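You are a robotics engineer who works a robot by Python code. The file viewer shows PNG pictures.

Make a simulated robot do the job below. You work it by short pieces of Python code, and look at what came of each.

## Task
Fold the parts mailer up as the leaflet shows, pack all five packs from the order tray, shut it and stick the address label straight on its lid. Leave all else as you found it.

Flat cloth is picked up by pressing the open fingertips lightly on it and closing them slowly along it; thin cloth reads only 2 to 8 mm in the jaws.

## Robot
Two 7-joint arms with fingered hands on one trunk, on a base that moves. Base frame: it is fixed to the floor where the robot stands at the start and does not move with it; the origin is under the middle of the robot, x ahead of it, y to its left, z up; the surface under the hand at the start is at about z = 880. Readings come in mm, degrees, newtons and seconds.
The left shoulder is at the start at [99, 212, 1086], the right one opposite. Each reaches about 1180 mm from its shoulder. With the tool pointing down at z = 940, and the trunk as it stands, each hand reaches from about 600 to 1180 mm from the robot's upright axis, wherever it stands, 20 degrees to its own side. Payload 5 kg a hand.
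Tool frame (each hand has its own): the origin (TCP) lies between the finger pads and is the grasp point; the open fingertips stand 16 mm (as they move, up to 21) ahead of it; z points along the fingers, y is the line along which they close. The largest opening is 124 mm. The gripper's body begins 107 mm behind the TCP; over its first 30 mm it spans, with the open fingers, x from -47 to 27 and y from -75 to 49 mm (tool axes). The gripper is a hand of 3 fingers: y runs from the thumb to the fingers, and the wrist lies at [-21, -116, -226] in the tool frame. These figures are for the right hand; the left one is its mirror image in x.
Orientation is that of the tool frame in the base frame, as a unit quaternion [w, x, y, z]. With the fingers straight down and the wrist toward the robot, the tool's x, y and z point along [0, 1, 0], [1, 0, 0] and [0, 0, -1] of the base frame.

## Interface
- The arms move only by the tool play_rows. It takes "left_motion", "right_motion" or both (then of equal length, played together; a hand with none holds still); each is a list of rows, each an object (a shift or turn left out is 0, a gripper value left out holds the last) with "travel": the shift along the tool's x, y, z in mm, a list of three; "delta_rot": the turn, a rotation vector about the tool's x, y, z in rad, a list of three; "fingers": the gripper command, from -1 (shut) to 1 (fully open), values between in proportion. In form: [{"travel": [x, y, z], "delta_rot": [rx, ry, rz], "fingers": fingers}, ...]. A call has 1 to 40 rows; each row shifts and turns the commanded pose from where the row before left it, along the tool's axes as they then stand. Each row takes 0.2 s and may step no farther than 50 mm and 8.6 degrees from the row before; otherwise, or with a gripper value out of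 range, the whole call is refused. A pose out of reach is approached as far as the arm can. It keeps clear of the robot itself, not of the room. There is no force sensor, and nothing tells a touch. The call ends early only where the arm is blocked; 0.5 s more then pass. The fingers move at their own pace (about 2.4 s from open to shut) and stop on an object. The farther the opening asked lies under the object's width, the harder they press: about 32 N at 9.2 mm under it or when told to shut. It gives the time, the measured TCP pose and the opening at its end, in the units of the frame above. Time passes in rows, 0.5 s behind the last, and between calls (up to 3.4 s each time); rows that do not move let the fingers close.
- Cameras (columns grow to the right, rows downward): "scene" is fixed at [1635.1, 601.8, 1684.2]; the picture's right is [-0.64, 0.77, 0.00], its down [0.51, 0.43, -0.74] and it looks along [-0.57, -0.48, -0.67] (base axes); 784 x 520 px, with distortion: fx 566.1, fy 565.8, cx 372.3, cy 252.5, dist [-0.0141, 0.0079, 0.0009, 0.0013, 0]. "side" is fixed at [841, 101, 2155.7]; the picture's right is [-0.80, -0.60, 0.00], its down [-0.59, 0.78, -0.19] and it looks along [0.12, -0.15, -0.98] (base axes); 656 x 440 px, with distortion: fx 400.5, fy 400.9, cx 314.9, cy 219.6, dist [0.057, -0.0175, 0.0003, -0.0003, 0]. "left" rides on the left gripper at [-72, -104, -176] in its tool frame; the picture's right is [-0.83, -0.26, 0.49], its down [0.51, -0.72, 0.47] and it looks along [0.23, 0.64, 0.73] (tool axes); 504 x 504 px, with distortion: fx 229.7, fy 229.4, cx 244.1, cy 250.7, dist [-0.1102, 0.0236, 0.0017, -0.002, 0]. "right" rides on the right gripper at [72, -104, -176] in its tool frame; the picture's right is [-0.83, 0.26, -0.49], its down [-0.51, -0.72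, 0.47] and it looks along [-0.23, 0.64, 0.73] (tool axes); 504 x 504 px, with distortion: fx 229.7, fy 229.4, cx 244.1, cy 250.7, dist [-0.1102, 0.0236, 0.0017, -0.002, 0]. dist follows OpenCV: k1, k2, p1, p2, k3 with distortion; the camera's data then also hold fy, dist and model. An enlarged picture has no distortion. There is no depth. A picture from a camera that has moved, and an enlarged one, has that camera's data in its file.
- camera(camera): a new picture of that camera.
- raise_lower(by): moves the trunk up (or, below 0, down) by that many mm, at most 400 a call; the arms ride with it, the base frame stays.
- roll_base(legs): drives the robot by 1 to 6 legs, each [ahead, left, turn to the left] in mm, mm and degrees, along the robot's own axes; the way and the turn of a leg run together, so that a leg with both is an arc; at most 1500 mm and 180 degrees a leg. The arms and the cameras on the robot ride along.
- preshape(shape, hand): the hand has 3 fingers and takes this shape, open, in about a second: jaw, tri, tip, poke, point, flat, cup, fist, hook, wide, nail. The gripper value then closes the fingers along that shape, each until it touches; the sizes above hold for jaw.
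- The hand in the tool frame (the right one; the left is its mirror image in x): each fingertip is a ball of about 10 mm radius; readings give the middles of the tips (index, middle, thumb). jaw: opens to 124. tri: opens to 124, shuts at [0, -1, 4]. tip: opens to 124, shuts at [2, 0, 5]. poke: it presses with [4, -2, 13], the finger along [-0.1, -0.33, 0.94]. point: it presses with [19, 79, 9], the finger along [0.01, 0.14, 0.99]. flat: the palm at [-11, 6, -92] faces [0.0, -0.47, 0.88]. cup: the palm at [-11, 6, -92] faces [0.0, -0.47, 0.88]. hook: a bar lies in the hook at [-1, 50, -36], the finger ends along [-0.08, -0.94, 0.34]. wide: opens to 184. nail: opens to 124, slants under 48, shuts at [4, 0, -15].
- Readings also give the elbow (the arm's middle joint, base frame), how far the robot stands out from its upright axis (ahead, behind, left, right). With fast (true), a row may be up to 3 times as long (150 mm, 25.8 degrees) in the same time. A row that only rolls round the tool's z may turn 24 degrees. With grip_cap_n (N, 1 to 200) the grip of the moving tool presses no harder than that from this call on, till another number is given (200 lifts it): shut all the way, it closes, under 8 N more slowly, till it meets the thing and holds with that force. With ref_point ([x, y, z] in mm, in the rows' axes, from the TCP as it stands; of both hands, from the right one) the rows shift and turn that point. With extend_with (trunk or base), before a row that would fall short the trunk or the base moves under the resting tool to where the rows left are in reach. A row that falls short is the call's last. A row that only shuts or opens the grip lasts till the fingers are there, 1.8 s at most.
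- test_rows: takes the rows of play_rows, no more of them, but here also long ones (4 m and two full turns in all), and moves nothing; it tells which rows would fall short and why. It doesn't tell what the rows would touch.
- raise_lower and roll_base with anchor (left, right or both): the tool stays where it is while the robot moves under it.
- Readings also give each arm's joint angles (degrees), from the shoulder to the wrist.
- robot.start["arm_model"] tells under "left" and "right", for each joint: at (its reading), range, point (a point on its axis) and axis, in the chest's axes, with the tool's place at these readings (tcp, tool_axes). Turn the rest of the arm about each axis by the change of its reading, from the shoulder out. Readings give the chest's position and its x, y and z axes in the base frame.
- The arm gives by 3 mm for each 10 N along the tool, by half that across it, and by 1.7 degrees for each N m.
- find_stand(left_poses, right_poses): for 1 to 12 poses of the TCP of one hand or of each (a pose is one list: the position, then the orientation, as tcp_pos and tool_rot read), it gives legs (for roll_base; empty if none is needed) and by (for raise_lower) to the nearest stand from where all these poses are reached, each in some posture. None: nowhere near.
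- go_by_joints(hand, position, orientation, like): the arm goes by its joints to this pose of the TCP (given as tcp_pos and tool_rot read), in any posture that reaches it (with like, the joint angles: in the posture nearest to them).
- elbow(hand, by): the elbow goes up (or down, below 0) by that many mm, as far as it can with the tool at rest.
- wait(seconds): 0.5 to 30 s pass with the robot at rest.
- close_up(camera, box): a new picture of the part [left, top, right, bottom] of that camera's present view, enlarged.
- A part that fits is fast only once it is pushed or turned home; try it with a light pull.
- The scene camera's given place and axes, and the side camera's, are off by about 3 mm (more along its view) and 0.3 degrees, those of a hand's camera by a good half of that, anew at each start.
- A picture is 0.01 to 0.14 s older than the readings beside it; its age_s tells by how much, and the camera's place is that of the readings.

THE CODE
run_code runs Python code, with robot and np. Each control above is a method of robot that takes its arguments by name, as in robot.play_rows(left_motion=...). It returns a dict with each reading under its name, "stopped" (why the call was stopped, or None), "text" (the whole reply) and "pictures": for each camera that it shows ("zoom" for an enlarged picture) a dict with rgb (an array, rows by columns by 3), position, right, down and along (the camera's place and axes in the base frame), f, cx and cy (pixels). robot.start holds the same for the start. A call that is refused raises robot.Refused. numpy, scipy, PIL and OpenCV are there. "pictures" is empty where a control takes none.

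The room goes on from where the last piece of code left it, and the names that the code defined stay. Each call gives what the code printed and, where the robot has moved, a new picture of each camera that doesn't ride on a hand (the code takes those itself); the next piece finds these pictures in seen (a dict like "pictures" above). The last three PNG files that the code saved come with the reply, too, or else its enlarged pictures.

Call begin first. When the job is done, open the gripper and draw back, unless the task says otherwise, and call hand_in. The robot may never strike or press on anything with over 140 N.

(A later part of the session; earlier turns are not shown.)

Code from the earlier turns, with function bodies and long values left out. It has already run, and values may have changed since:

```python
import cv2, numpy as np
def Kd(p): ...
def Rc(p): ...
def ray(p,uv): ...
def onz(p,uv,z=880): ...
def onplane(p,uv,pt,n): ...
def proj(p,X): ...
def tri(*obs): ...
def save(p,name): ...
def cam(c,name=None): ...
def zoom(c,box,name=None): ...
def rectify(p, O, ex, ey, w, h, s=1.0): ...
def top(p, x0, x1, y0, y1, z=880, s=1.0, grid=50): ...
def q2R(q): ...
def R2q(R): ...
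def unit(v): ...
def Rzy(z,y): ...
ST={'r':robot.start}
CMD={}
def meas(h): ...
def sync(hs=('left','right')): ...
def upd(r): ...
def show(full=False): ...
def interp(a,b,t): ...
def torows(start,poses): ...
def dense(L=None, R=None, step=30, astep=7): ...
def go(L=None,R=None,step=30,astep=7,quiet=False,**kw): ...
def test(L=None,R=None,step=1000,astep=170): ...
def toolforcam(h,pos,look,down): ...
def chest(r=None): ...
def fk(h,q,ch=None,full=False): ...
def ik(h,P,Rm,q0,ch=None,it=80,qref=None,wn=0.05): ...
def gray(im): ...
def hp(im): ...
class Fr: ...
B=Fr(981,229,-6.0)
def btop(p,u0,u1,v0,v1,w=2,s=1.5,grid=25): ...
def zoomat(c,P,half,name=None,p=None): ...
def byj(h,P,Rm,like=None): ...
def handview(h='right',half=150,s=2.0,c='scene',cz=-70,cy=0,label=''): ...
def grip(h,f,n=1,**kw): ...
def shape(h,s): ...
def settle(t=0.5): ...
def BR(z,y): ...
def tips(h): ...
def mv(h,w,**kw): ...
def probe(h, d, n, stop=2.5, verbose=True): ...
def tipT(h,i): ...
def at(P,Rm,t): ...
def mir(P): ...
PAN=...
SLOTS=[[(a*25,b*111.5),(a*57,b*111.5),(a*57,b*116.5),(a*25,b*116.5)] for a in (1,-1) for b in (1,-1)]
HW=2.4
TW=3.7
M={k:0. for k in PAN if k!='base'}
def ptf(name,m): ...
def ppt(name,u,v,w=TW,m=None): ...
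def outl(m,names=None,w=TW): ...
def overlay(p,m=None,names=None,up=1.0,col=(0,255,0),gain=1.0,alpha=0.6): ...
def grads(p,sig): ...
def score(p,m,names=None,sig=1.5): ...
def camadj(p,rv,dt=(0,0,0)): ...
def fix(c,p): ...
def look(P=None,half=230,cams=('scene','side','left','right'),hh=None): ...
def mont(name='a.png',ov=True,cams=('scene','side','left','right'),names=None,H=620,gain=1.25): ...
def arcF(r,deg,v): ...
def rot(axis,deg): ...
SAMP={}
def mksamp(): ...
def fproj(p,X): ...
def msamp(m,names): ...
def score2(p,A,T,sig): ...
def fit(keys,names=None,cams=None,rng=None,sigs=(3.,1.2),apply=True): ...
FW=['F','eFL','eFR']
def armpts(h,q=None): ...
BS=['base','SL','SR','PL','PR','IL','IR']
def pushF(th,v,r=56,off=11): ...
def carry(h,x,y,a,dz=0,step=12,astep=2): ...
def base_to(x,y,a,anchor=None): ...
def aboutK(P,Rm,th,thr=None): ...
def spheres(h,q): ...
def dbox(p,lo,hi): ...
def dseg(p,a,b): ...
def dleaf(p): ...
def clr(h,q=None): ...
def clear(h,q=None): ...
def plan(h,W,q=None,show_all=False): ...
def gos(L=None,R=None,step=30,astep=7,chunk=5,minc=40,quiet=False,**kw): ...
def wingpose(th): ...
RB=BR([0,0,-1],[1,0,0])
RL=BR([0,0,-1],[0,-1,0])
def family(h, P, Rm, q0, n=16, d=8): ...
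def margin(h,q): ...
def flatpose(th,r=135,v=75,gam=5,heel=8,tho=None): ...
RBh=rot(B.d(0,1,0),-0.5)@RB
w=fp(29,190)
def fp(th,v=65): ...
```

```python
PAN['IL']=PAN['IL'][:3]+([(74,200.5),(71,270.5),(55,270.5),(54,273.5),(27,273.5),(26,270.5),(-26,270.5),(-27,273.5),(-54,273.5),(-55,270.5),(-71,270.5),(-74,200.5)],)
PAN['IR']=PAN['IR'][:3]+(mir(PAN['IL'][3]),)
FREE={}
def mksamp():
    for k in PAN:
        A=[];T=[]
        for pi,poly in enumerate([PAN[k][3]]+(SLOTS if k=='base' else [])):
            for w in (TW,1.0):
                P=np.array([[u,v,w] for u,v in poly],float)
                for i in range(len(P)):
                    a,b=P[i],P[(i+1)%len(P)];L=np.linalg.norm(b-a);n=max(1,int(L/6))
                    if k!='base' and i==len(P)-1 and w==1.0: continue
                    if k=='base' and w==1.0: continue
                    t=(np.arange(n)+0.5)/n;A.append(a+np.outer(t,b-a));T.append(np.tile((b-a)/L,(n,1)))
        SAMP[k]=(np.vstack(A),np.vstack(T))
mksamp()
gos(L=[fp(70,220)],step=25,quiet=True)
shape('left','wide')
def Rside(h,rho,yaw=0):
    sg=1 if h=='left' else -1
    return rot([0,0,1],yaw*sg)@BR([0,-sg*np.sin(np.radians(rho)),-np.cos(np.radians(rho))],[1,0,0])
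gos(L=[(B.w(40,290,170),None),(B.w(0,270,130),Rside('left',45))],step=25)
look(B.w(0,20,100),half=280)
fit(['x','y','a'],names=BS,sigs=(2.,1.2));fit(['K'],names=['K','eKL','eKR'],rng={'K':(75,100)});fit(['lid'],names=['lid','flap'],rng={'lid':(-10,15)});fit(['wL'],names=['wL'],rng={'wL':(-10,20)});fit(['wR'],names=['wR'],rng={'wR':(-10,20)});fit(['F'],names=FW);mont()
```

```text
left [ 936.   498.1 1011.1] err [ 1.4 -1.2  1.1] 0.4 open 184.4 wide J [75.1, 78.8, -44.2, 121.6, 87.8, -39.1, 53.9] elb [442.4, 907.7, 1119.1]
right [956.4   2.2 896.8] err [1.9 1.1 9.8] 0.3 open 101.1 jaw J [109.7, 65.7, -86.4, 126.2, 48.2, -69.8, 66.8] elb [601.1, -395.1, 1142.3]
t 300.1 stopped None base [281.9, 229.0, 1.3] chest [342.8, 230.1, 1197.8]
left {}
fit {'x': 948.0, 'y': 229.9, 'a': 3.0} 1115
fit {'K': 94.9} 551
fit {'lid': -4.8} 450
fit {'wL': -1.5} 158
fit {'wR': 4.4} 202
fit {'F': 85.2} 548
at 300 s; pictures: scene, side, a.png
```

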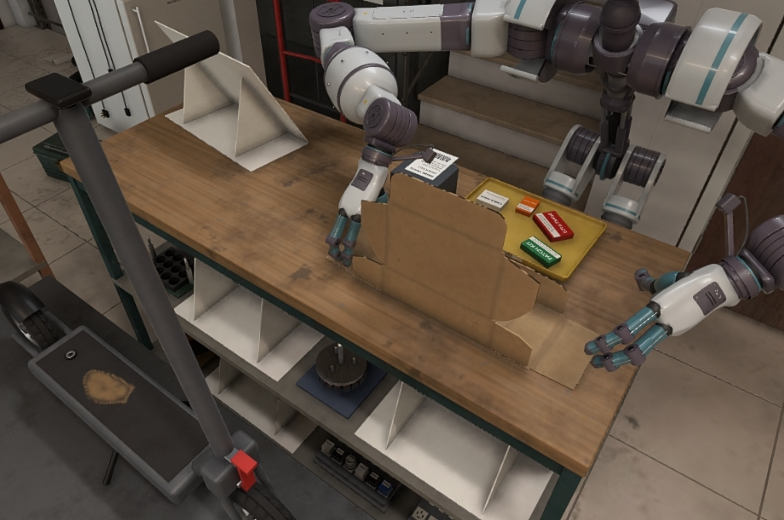

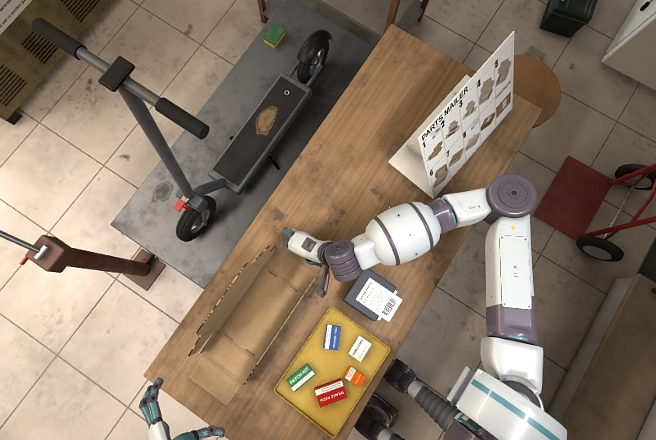

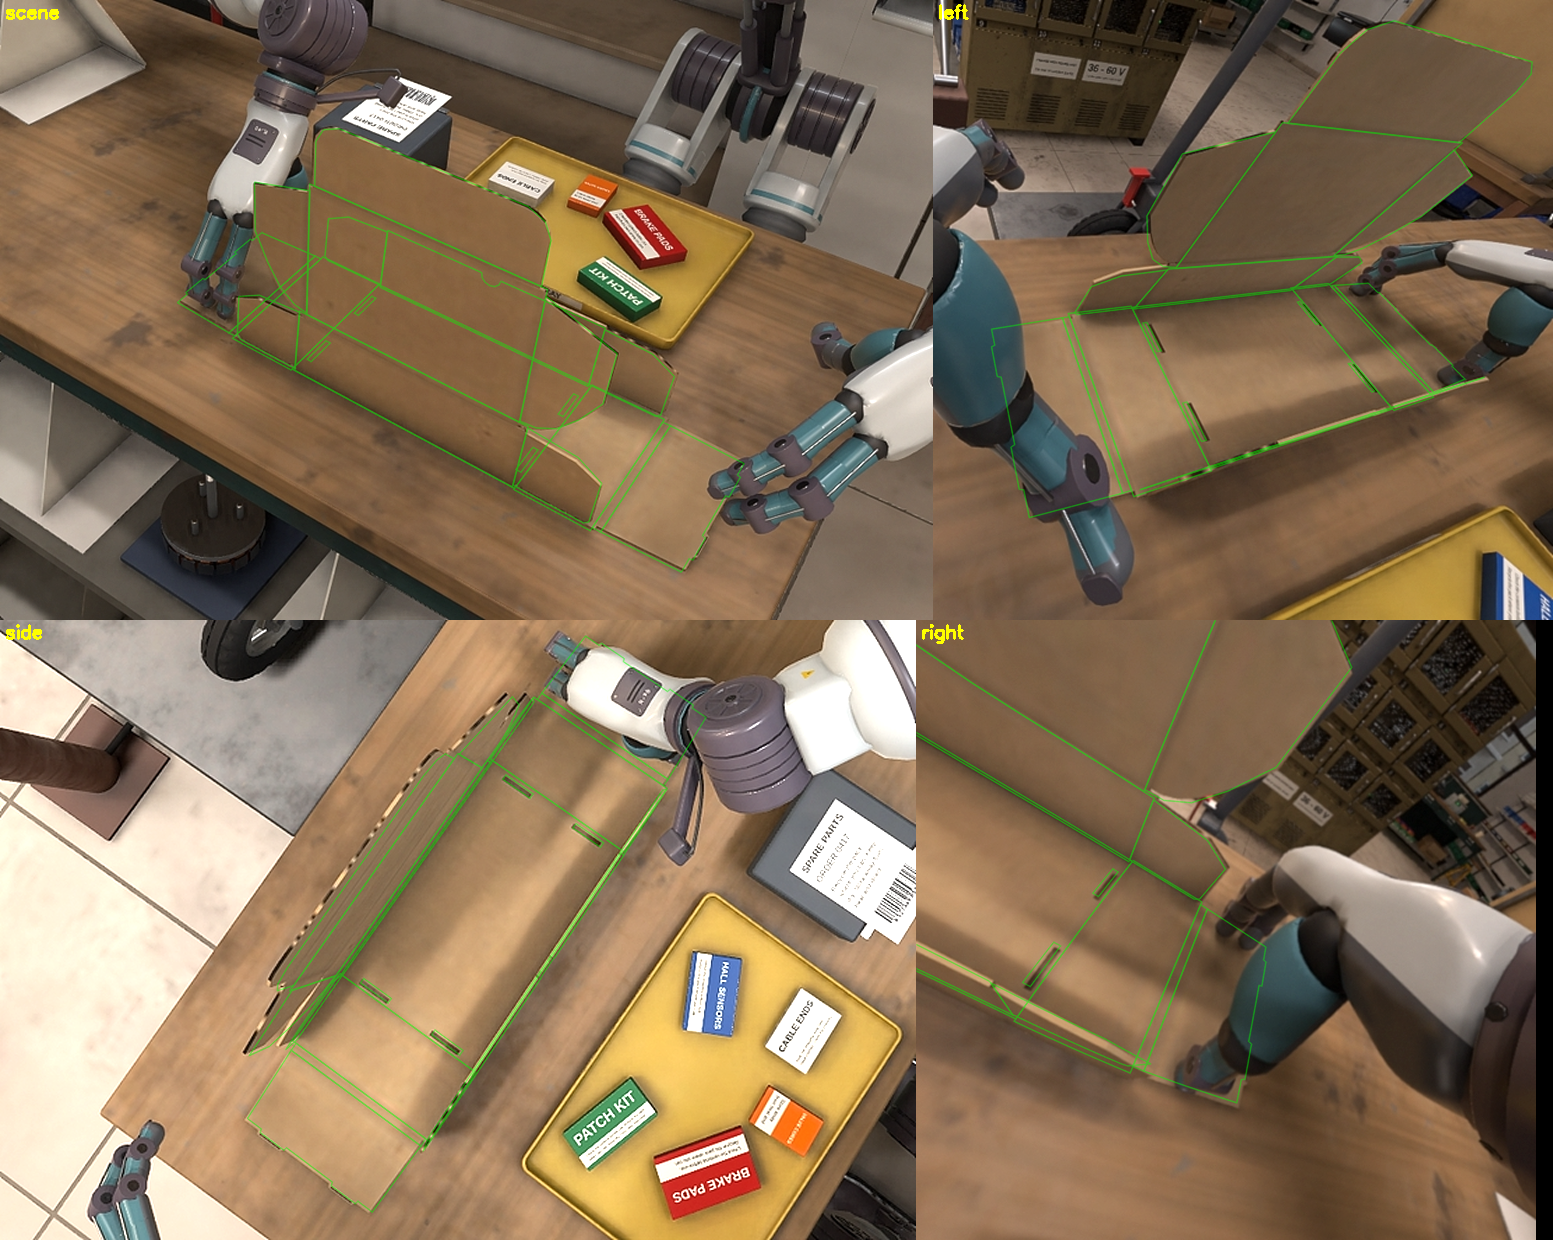

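```python
M.update(x=946.,K=92.5,F=88.,lid=-2.5,a=2.8);B.set(M['x'],M['y'],M['a'])
WT=[]
for f in (1,0.8,0.6,0.4,0.2,0,-0.2,-0.4,-0.6):
    grip('left',f);settle();WT.append((f,np.array(ST['r']['left_fingertips'])));print(f,ST['r']['left_opening'],WT[-1][1].ravel())
grip('left',1);settle();print(ST['r']['left_fingertips'])
```

```text
1 184.4 [  -7.6  101.8  -18.5   15.2  102.1  -19.2   -0.4 -103.9  -19.9]
0.8 166.1 [ -8.8  91.3 -10.2  15.4  91.9  -9.7   0.  -92.2 -10.5]
0.6 147.8 [ -8.8  83.   -2.6  15.1  83.4  -1.8   0.3 -84.   -3.8]
0.4 129.4 [ -7.8  73.5   1.5  15.1  73.6   4.   -0.4 -75.2   0.9]
0.2 112.0 [ -7.9  65.3   5.1  14.9  64.5   5.8   0.4 -65.6   4. ]
0 92.2 [ -7.6  55.6   4.9  14.4  56.3   5.3   0.3 -57.4   3.8]
-0.2 74.2 [ -9.2  46.6   5.1  15.6  46.9   5.2  -0.2 -48.9   4. ]
-0.4 55.3 [ -8.3  37.5   5.   16.4  37.5   4.8   0.1 -39.4   4.2]
-0.6 37.8 [ -8.9  27.7   5.8  15.9  28.    4.5   0.  -28.5   4.5]
[[-9.3, 101.0, -18.3], [16.4, 102.2, -18.3], [-0.4, -102.6, -19.2]]
at 320 s; pictures: scene, side
```

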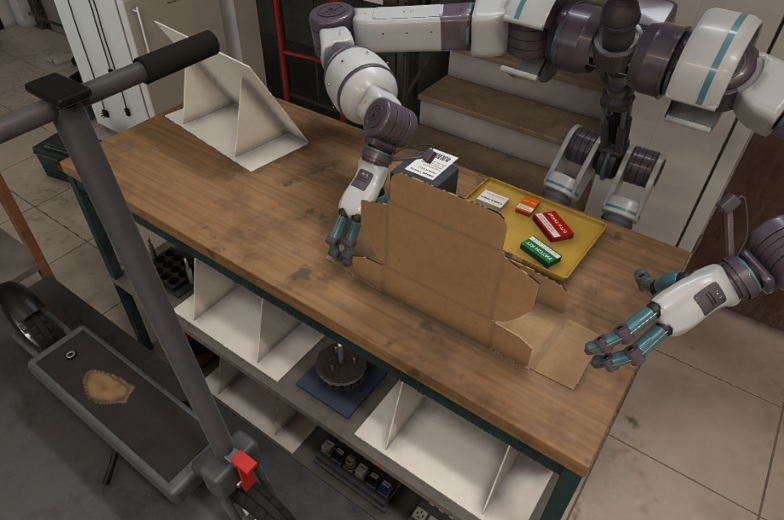

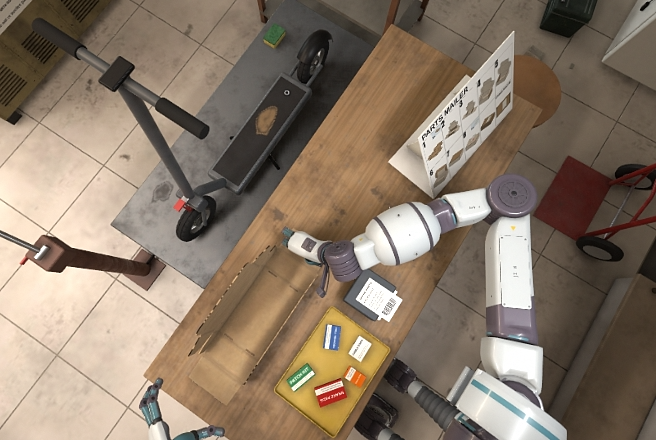

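```python
WF=np.array([t[0] for t in WT])[::-1];WS=np.array([(t[1][0,1]-t[1][2,1])/2 for t in WT])[::-1];WZ=np.array([(t[1][0,2]+t[1][2,2])/2 for t in WT])[::-1]
def earpose(h,phi,r=50,w=30,rho=50,s=None,v=None):
    sg=1 if h=='left' else -1;a=np.radians(phi)
    s=76.5-(r*np.sin(a)-11*np.cos(a)) if s is None else s
    v=118+r*np.cos(a)+11*np.sin(a) if v is None else v
    f=float(np.interp(s,WS,WF));z=np.interp(s,WS,WZ)
    Rm=Rside(h,rho)
    return at(B.w(0.5,sg*v,w),Rm,[-4*sg,0,z])+(f,)
w0=earpose('left',0,s=102,v=215,w=45);w1=earpose('left',0,s=102,v=168)
plan('left',[w0,w1,earpose('left',118)])
gos(L=[w0,w1],step=15,minc=25);print(B.b(tips('left')))
look(B.w(0,130,50),half=180);mont('a.png')
W=[earpose('left',p) for p in range(0,91,5)]
go(L=W,step=15);settle();print(B.b(tips('left')))
M.update(eFL=88,eKL=88)
look(B.w(0,130,50),half=180);fit(['eFL'],names=['eFL'],rng={'eFL':(50,120)});fit(['eKL'],names=['eKL'],rng={'eKL':(50,120)});mont('b.png')
```

```text
plan left err 0.0 endq [ 68.6  60.6 -49.1 124.7  53.8 -39.2  78.6] elbow [521.9 849.7 997.5] {'table': (43, 'wrist'), 'tray': (89, 'wrist')}
left [938.  388.6 896. ] err [-0.9  2.5  1. ] 1.0 open 183.1 wide J [68.6, 66.4, -50.6, 122.5, 62.9, -32.6, 70.3] elb [494.3, 873.5, 1024.6]
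right [957.1   0.9 897.3] err [ 2.6 -0.2 10.3] 0.5 open 101.8 jaw J [110.1, 65.9, -86.3, 126.3, 48.4, -69.9, 66.2] elb [598.6, -396.2, 1141.7]
t 323.4 stopped None base [281.9, 229.0, 1.4] chest [341.7, 230.5, 1194.8]
left {'table': (44, 'wrist'), 'tray': (113, 'wrist')}
[[ 100.1  165.9   33.6]
 [ 100.   180.3   15. ]
 [-103.8  177.2   28.2]]
left [941.6 365.6 911.2] err [1.7 0.3 1. ] 0.2 open 36.3 wide J [69.2, 63.8, -49.6, 124.1, 57.4, -36.4, 76.3] elb [509.5, 862.5, 1013.1]
right [956.7   2.9 898.7] err [ 2.2  1.8 11.7] 1.0 open 101.5 jaw J [109.8, 66.0, -86.4, 126.4, 48.1, -69.4, 66.2] elb [596.1, -396.8, 1143.9]
t 327.7 stopped None base [281.9, 229.0, 1.3] chest [341.5, 231.9, 1196.3]
[[ 32.5 122.8  33.7]
 [ 30.5 139.8  15.6]
 [-28.3 130.7  29. ]]
fit {'eFL': 99.6} 36
fit {'eKL': 11.1} 57
at 328 s; pictures: scene, side, a.png, b.png
```

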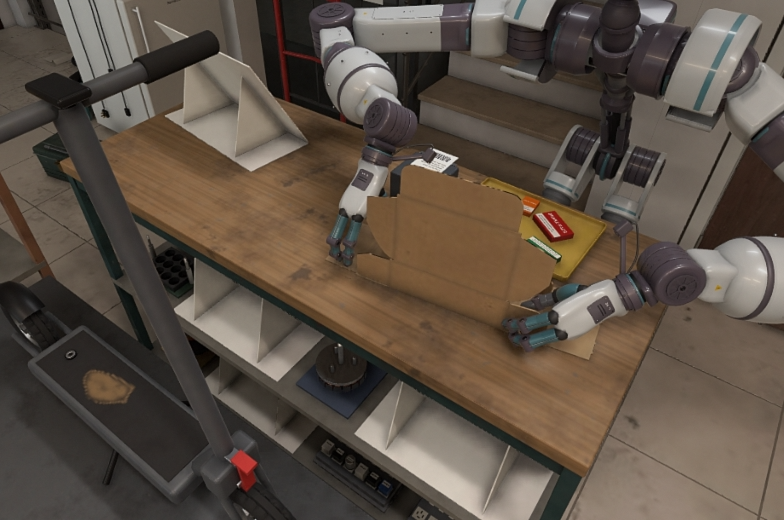

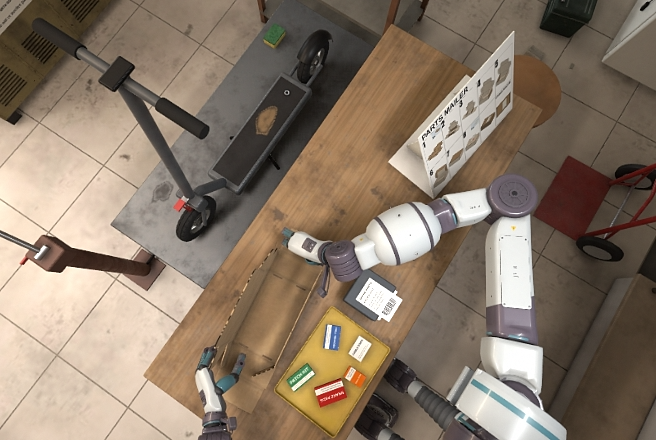

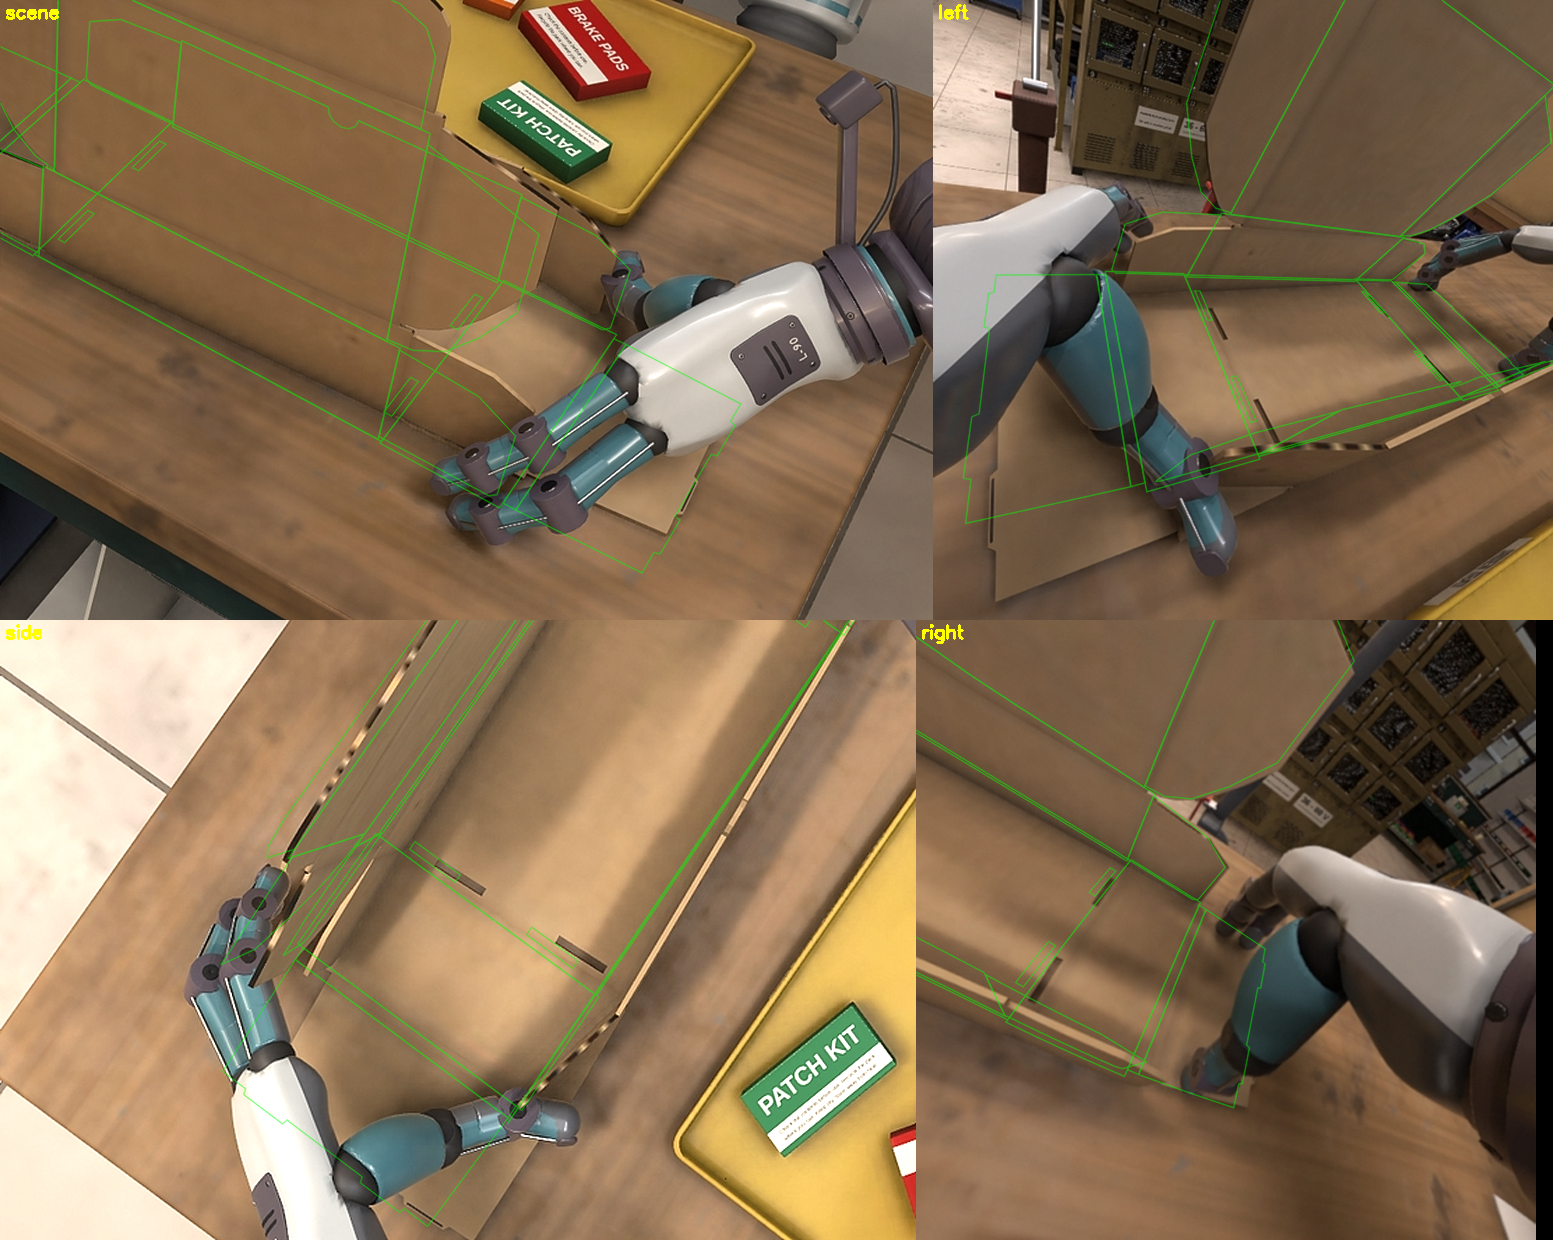

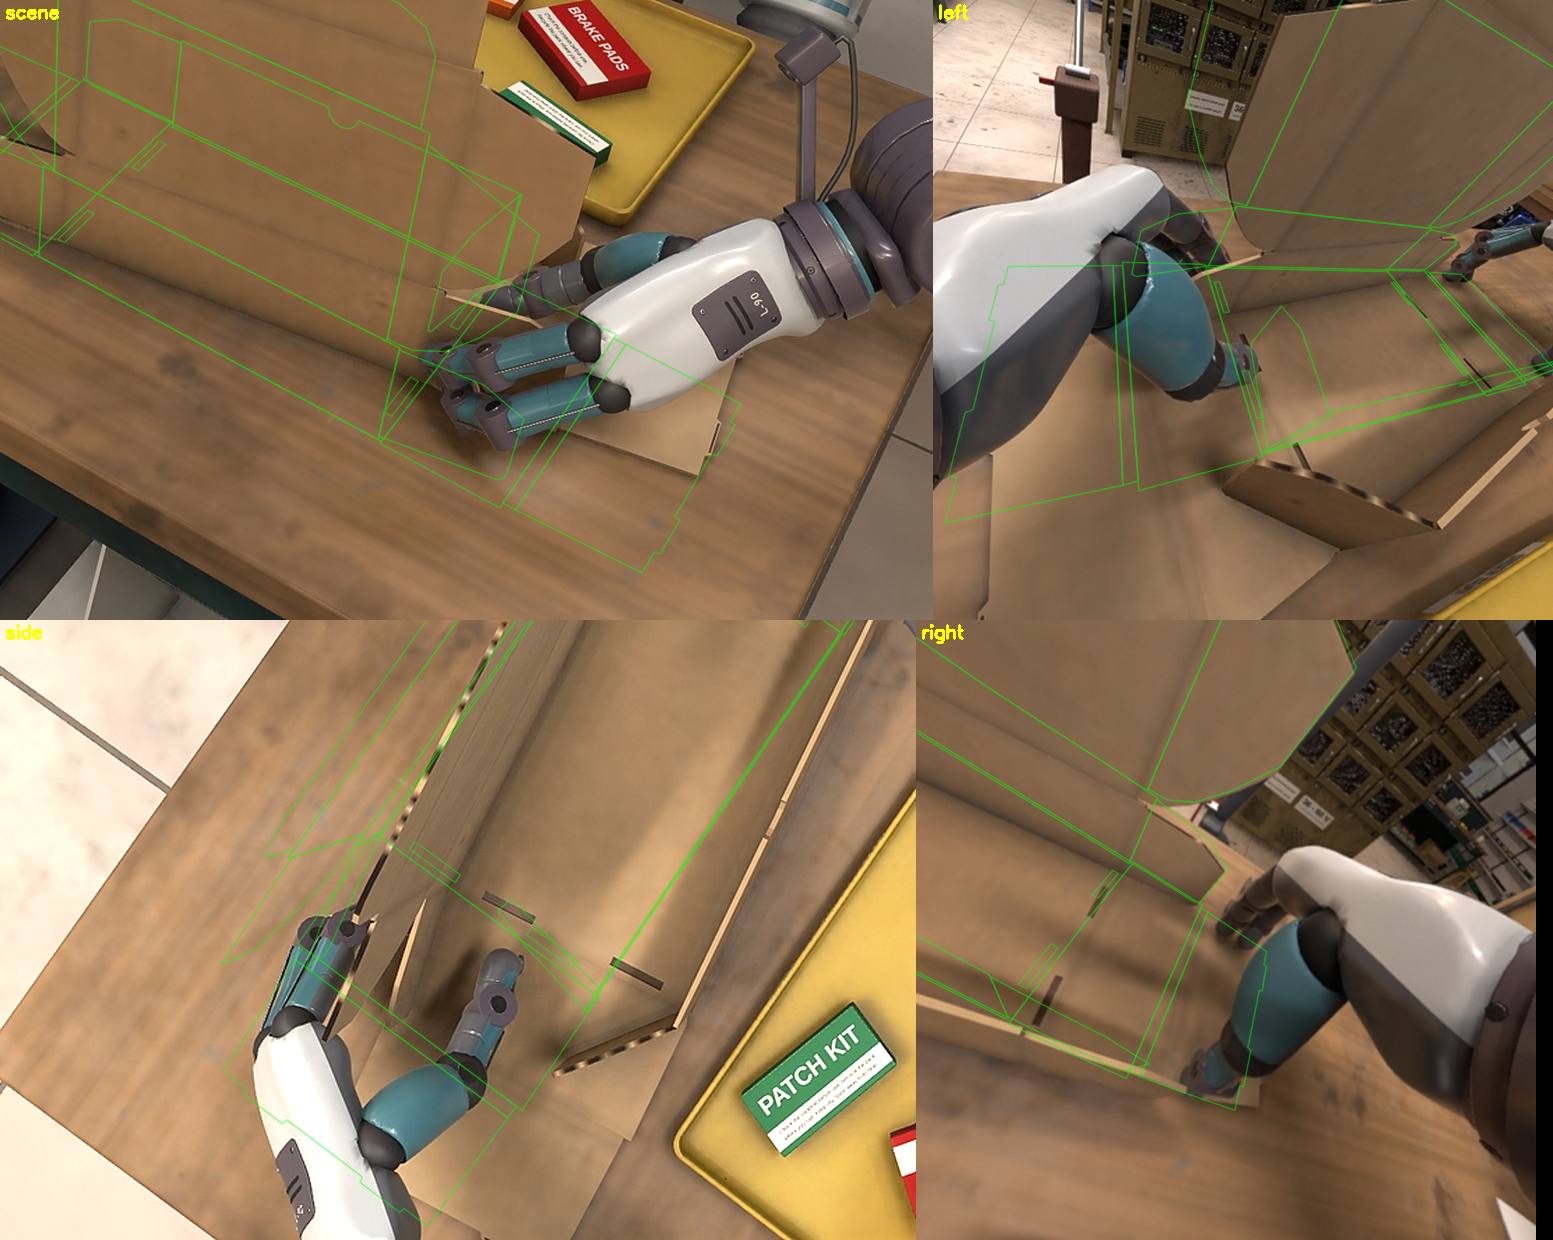

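```python
show()
M.update(eFL=40,eKL=3,x=915.,y=226.,a=10.5)
look(B.w(-20,40,60),half=260)
fit(['x','y','a'],names=['base','SR','PR','IR','F','eFR','K','eKR'],rng={'a':(5,16),'x':(900,935),'y':(215,235)})
fit(['x','y','a'],names=BS+['F','eFR'])
fit(['K'],names=['K','eKR','lid','flap','wR'],rng={'K':(80,110)});fit(['F'],names=['F','eFR'],rng={'F':(75,100)})
fit(['eFL'],names=['eFL'],rng={'eFL':(0,80)});fit(['eKL'],names=['eKL'],rng={'eKL':(-10,40)})
print(B.b(tips('left')),B.b(tips('right')));mont()
```

```text
left [940.5 363.5 910.8] err [ 0.6 -1.8  0.6] 0.2 open 36.1 wide J [69.2, 63.7, -49.7, 124.2, 57.5, -36.4, 76.1] elb [509.4, 863.8, 1015.6]
right [956.6   2.7 898.7] err [ 2.1  1.6 11.7] 0.9 open 101.5 jaw J [109.8, 65.9, -86.4, 126.3, 48.1, -69.4, 66.2] elb [596.1, -396.8, 1143.9]
t 328.2 stopped None base [281.8, 228.9, 1.3] chest [341.3, 231.5, 1196.4]
fit {'x': 917.0, 'y': 216.6, 'a': 11.5} 1488
fit {'x': 915.8, 'y': 220.4, 'a': 11.4} 1356
fit {'K': 96.1} 1033
fit {'F': 88.7} 404
fit {'eFL': 43.4} 99
fit {'eKL': 2.4} 105
[[ 81.9 120.   33.7]
 [ 82.5 137.   15.6]
 [ 23.  136.8  29. ]] [[  58.2 -222.4   14.9]
 [  54.7 -245.3   15.8]
 [ -67.3 -217.3   14.1]]
at 328 s; pictures: a.png
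```

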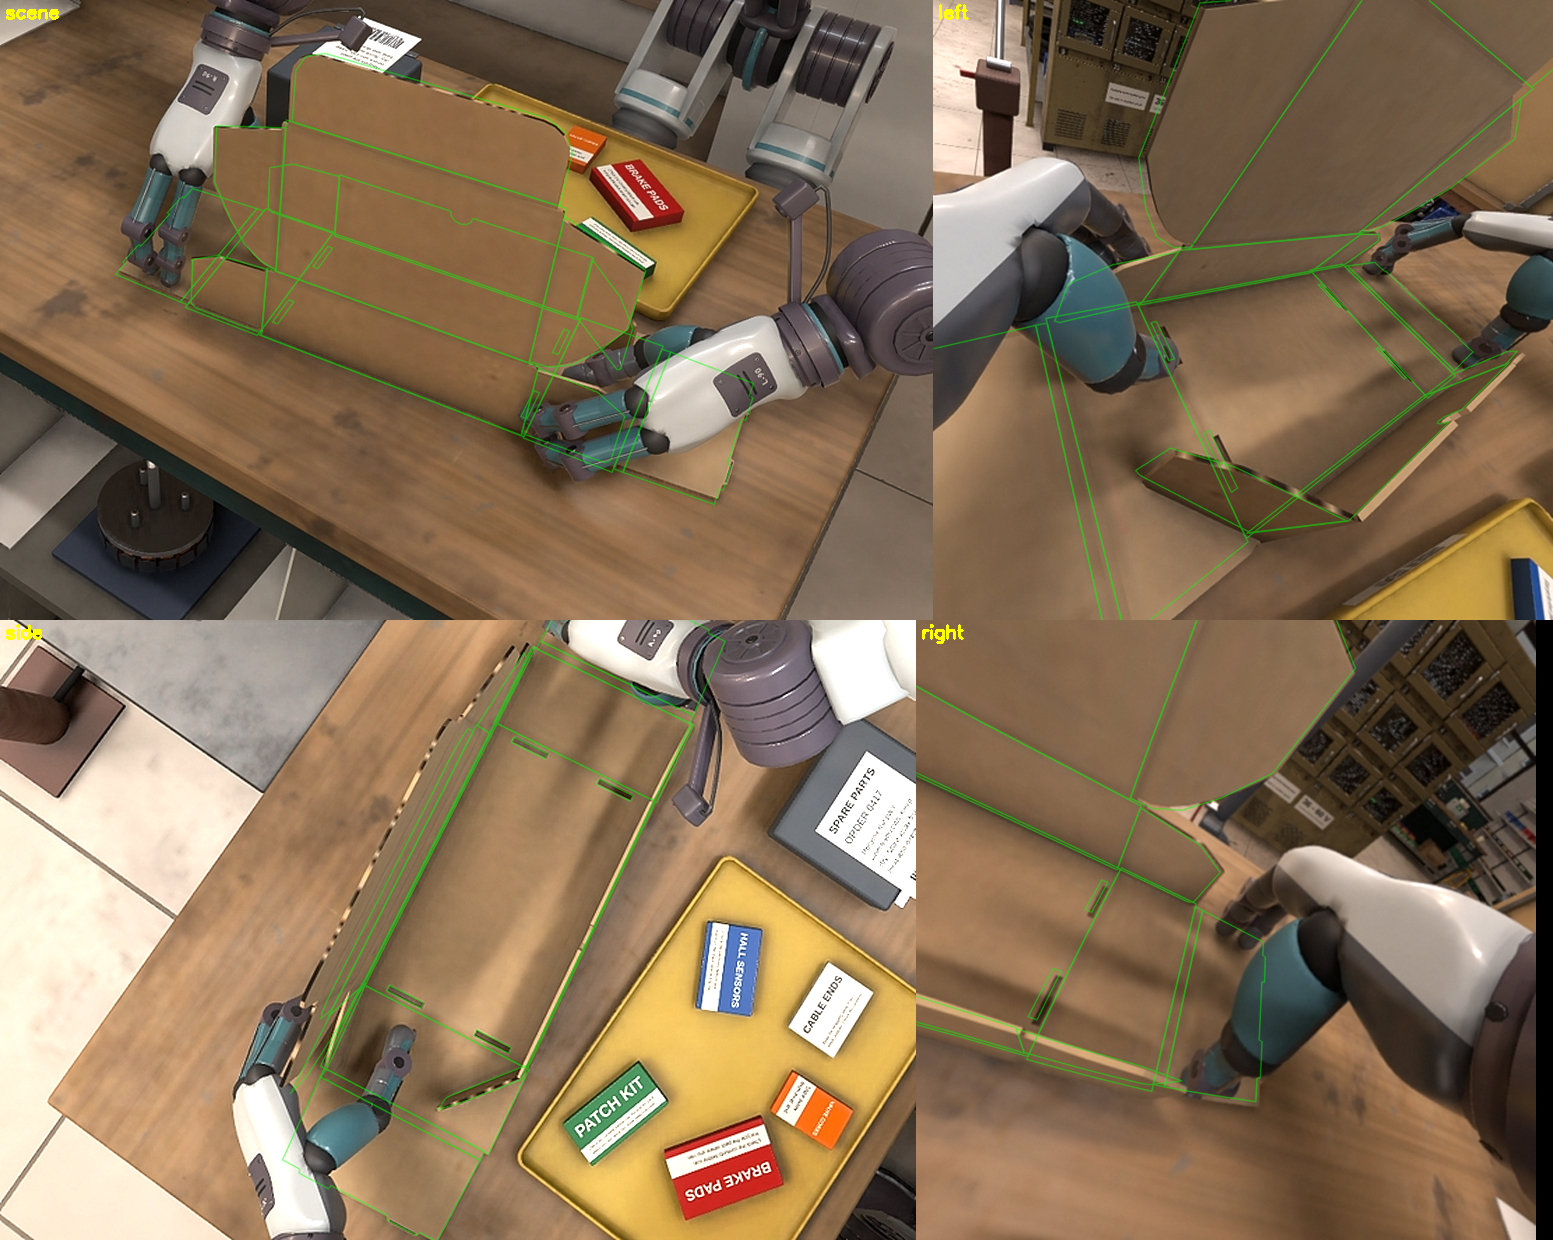

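```python
P,Rm=CMD['left']
go(L=[(P+B.d(12,10,3),None),(P+B.d(18,90,25),None),(P+B.d(10,150,110),None)],step=15,quiet=True)
go(R=[(CMD['right'][0]+[0,0,25],None),(CMD['right'][0]+[0,0,135],None)],step=20,quiet=True)
shape('left','point')
look(B.w(0,0,60),half=260);fit(['x','y','a'],names=BS+['F','eFR']);fit(['F'],names=['F','eFR'],rng={'F':(75,100)})
RB=BR([0,0,-1],[1,0,0])
Pg=ppt('F',-76.5-52,-40,HW)
gos(R=[(B.w(-70,-200,140),RB,-0.35),(Pg+[0,0,75],RB)],quiet=True);gos(R=[(Pg,RB)],step=12,quiet=True)
grip('right',-1,grip_cap_n=15);settle()
carry('right',950,235,1.0)
look(B.w(0,0,60),half=260);fit(['x','y','a'],names=BS+['F','eFR'],rng={'x':(940,960),'a':(-3,7),'y':(225,245)});fit(['K'],names=['K','eKR','lid','flap','wR'],rng={'K':(80,110)});fit(['eFL'],names=['eFL'],rng={'eFL':(0,80)});mont()
print(ST['r']['left_fingertips'])
```

```text
fit {'x': 915.8, 'y': 215.5, 'a': 10.7} 1558
fit {'F': 89.1} 463
left [ 921.4  513.2 1018.4] err [ 1.3 -1.1 -1.8] 0.1 open 0.0 point J [74.0, 83.9, -44.6, 122.3, 97.7, -32.6, 48.8] elb [413.7, 916.4, 1144.7]
right [876.1 195.5 934.8] err [2.7 1.8 0.4] 0.0 open 0.0 jaw J [114.1, 42.8, -85.6, 134.6, 48.9, -93.9, 89.6] elb [746.6, -268.7, 1134.1]
t 346.1 stopped None base [281.9, 229.0, 1.3] chest [343.9, 230.3, 1191.7]
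fit {'x': 946.8, 'y': 242.5, 'a': 3.3} 1715
fit {'K': 93.4} 1084
fit {'eFL': 41.8} 194
[[-19.2, 78.2, 0.7], [14.0, -9.1, -70.0], [-22.7, 36.5, -32.1]]
at 346 s; pictures: scene, side, a.png
```

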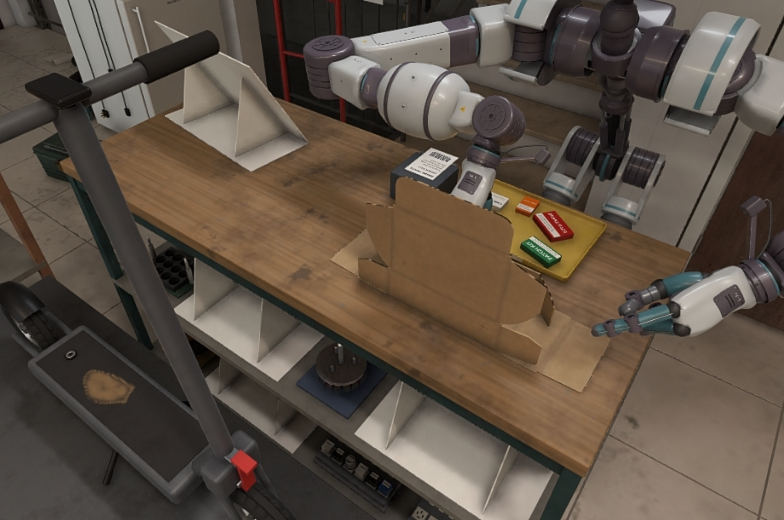

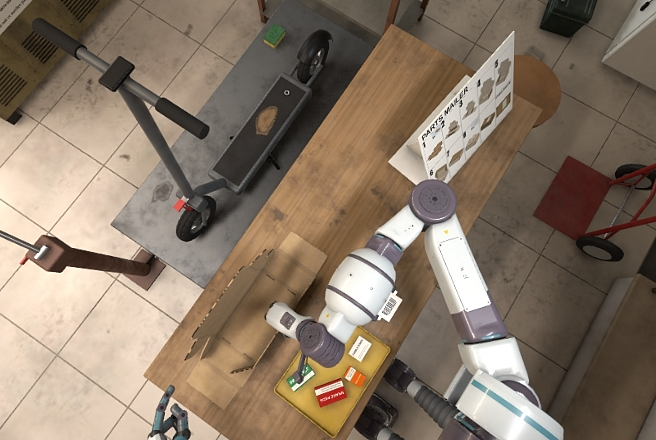

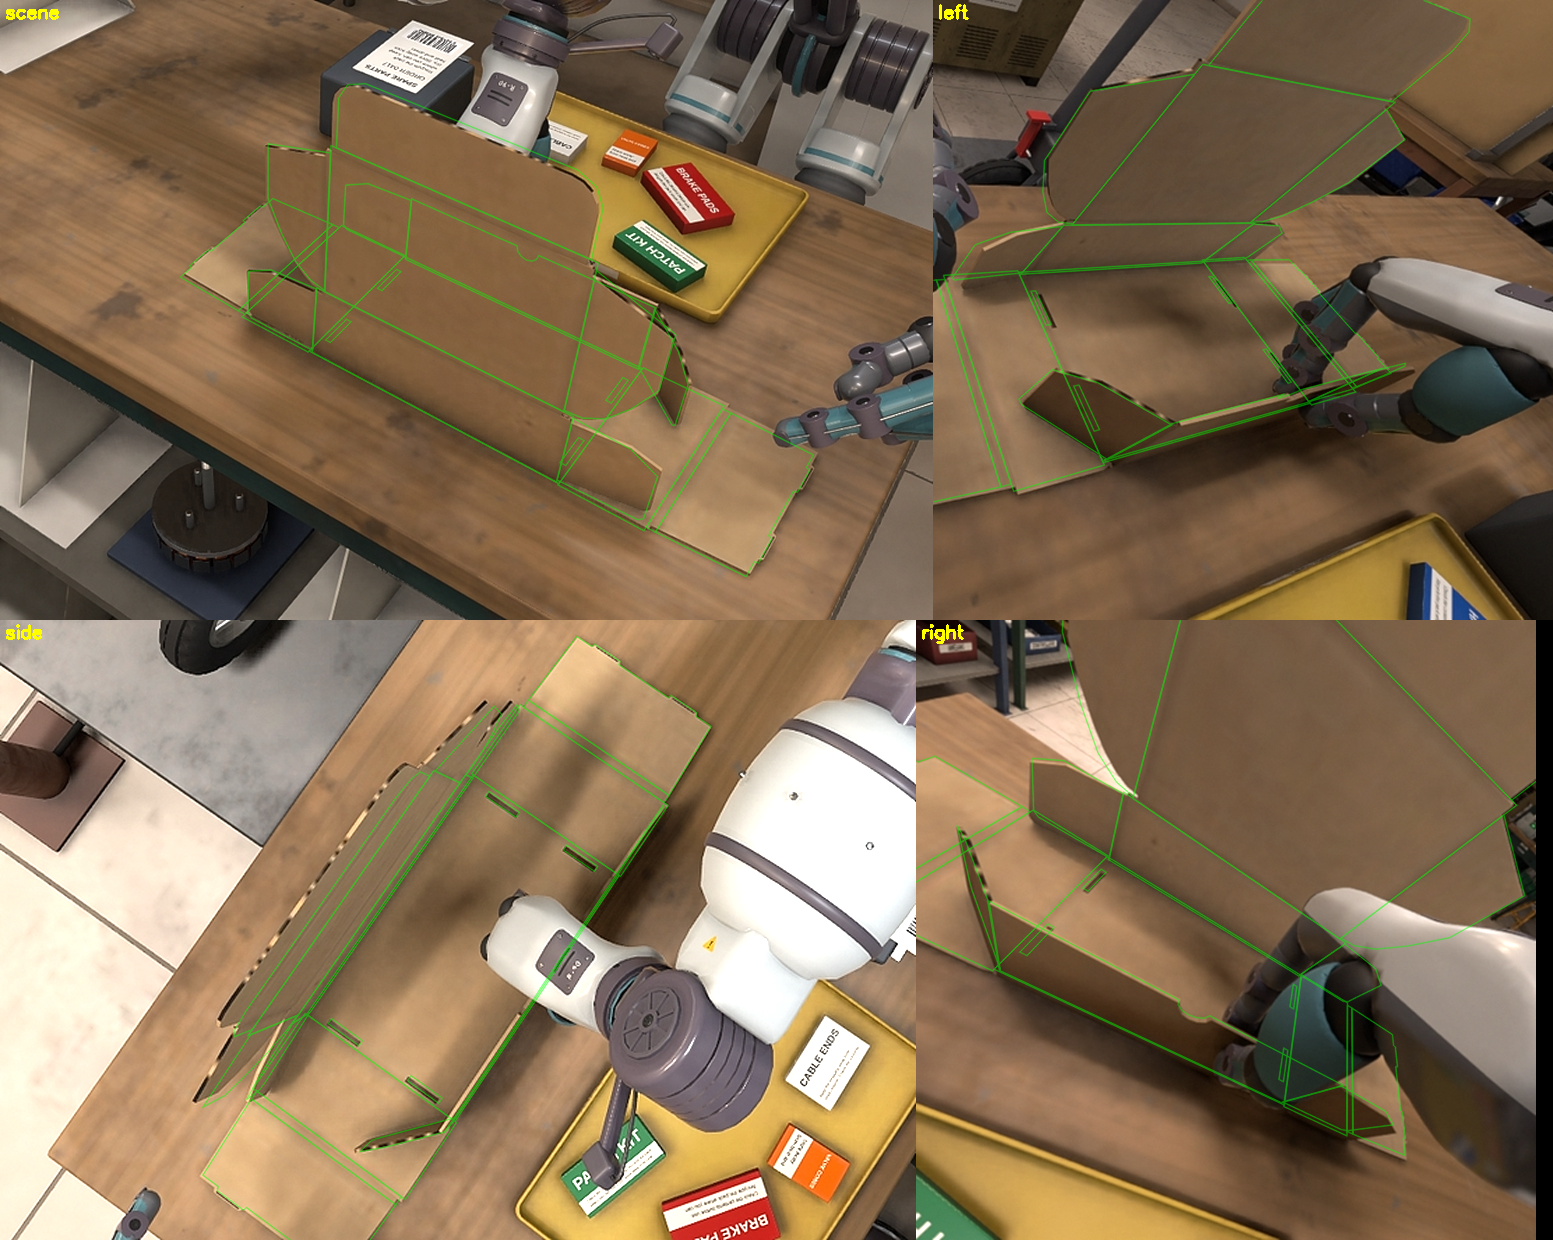

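```python
grip('right',-0.2,grip_cap_n=200)
def holdR(h,roll=9):
    sg=1 if h=='left' else -1
    return rot(B.d(0,1,0),-roll)@BR([0,0,-1],[0,-sg,0])
RHr=holdR('right')
plan('right',[(CMD['right'][0]+[0,0,70],None),(B.w(-35,-40,130),RHr),(B.w(-12,-25,110),RHr),(B.w(-12,-25,10),RHr)])
gos(R=[(CMD['right'][0]+[0,0,70],None),(B.w(-40,-40,130),RHr,0.62),(B.w(-14,-25,110),RHr),(B.w(-12,-25,30),RHr)],quiet=True)
go(R=[(B.w(-12,-25,10),RHr)],step=4,quiet=True);print(B.b(tips('right')));clear('right')
def pointR(h,tilt=15,yaw=0):
    sg=1 if h=='left' else -1
    Rm=rot([0,0,1],yaw)@BR([0,0,-1],[0,-sg,0]);return rot(Rm[:,0],-tilt)@Rm
def earP(h,fb,phi,r=53,w=28,off=11):
    sg=1 if h=='left' else -1;a=np.radians(phi)
    return B.w(fb*(76.5-(r*np.sin(a)-off*np.cos(a))),sg*(118+r*np.cos(a)+off*np.sin(a)),w)
tpL=tipT('left',0);RpL=pointR('left')
w0=at(earP('left',1,-14)+B.d(0,55,25),RpL,tpL);w1=at(earP('left',1,-14),RpL,tpL)
plan('left',[(w0[0]+[0,0,50],RpL),w0,w1]+[at(earP('left',1,p),RpL,tpL) for p in (0,45,90,120)])
gos(L=[(w0[0]+[0,0,50],RpL),w0,w1],step=20,minc=25);print(B.b(tips('left')))
look(B.w(20,130,50),half=180);fit(['x','y','a'],names=BS+['F'],sigs=(1.5,));mont('a.png')
```

```text
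plan right err 0.0 endq [109.   46.2 -83.  112.4  92.3 -54.9 -32.5] elbow [ 724.2 -292.5 1110.1] {'table': (109, 'wrist'), 'disp': (78, 'fore'), 'tray': (129, 'cam'), 'leaf': (83, 'elbow')}
[[-19.1  33.3  13.6]
 [  4.6  34.4  17.3]
 [-10.9 -86.8  15.1]]
right {'table': (117, 'wrist'), 'disp': (79, 'fore'), 'tray': (136, 'cam'), 'leaf': (82, 'elbow')}
plan left err 0.0 endq [ 80.8  49.9 -44.7  97.1 108.2 -72.5 -55.4] elbow [611.  798.2 983.8] {'table': (86, 'wrist')}
left [1051.3  489.9  885.9] err [-0.6 -1.5 -2.5] 0.2 open 0.0 point J [84.9, 46.2, -43.4, 80.8, 109.5, -80.5, -65.5] elb [644.0, 779.3, 993.9]
right [939.7 216.6 897.3] err [ 3.5 -0.2  7.3] 0.8 open 99.8 jaw J [108.7, 46.3, -81.4, 112.2, 93.3, -55.7, -33.1] elb [723.1, -293.1, 1105.8]
t 363.5 stopped None base [281.9, 228.9, 1.3] chest [341.9, 229.8, 1189.3]
left {'table': (84, 'wrist')}
[[ 99.3 165.3  25.2]
 [132.4 267.7  71.3]
 [ 95.7 214.   46.2]]
fit {'x': 946.3, 'y': 243.6, 'a': 4.1} 1267
at 363 s; pictures: scene, side, a.png
```

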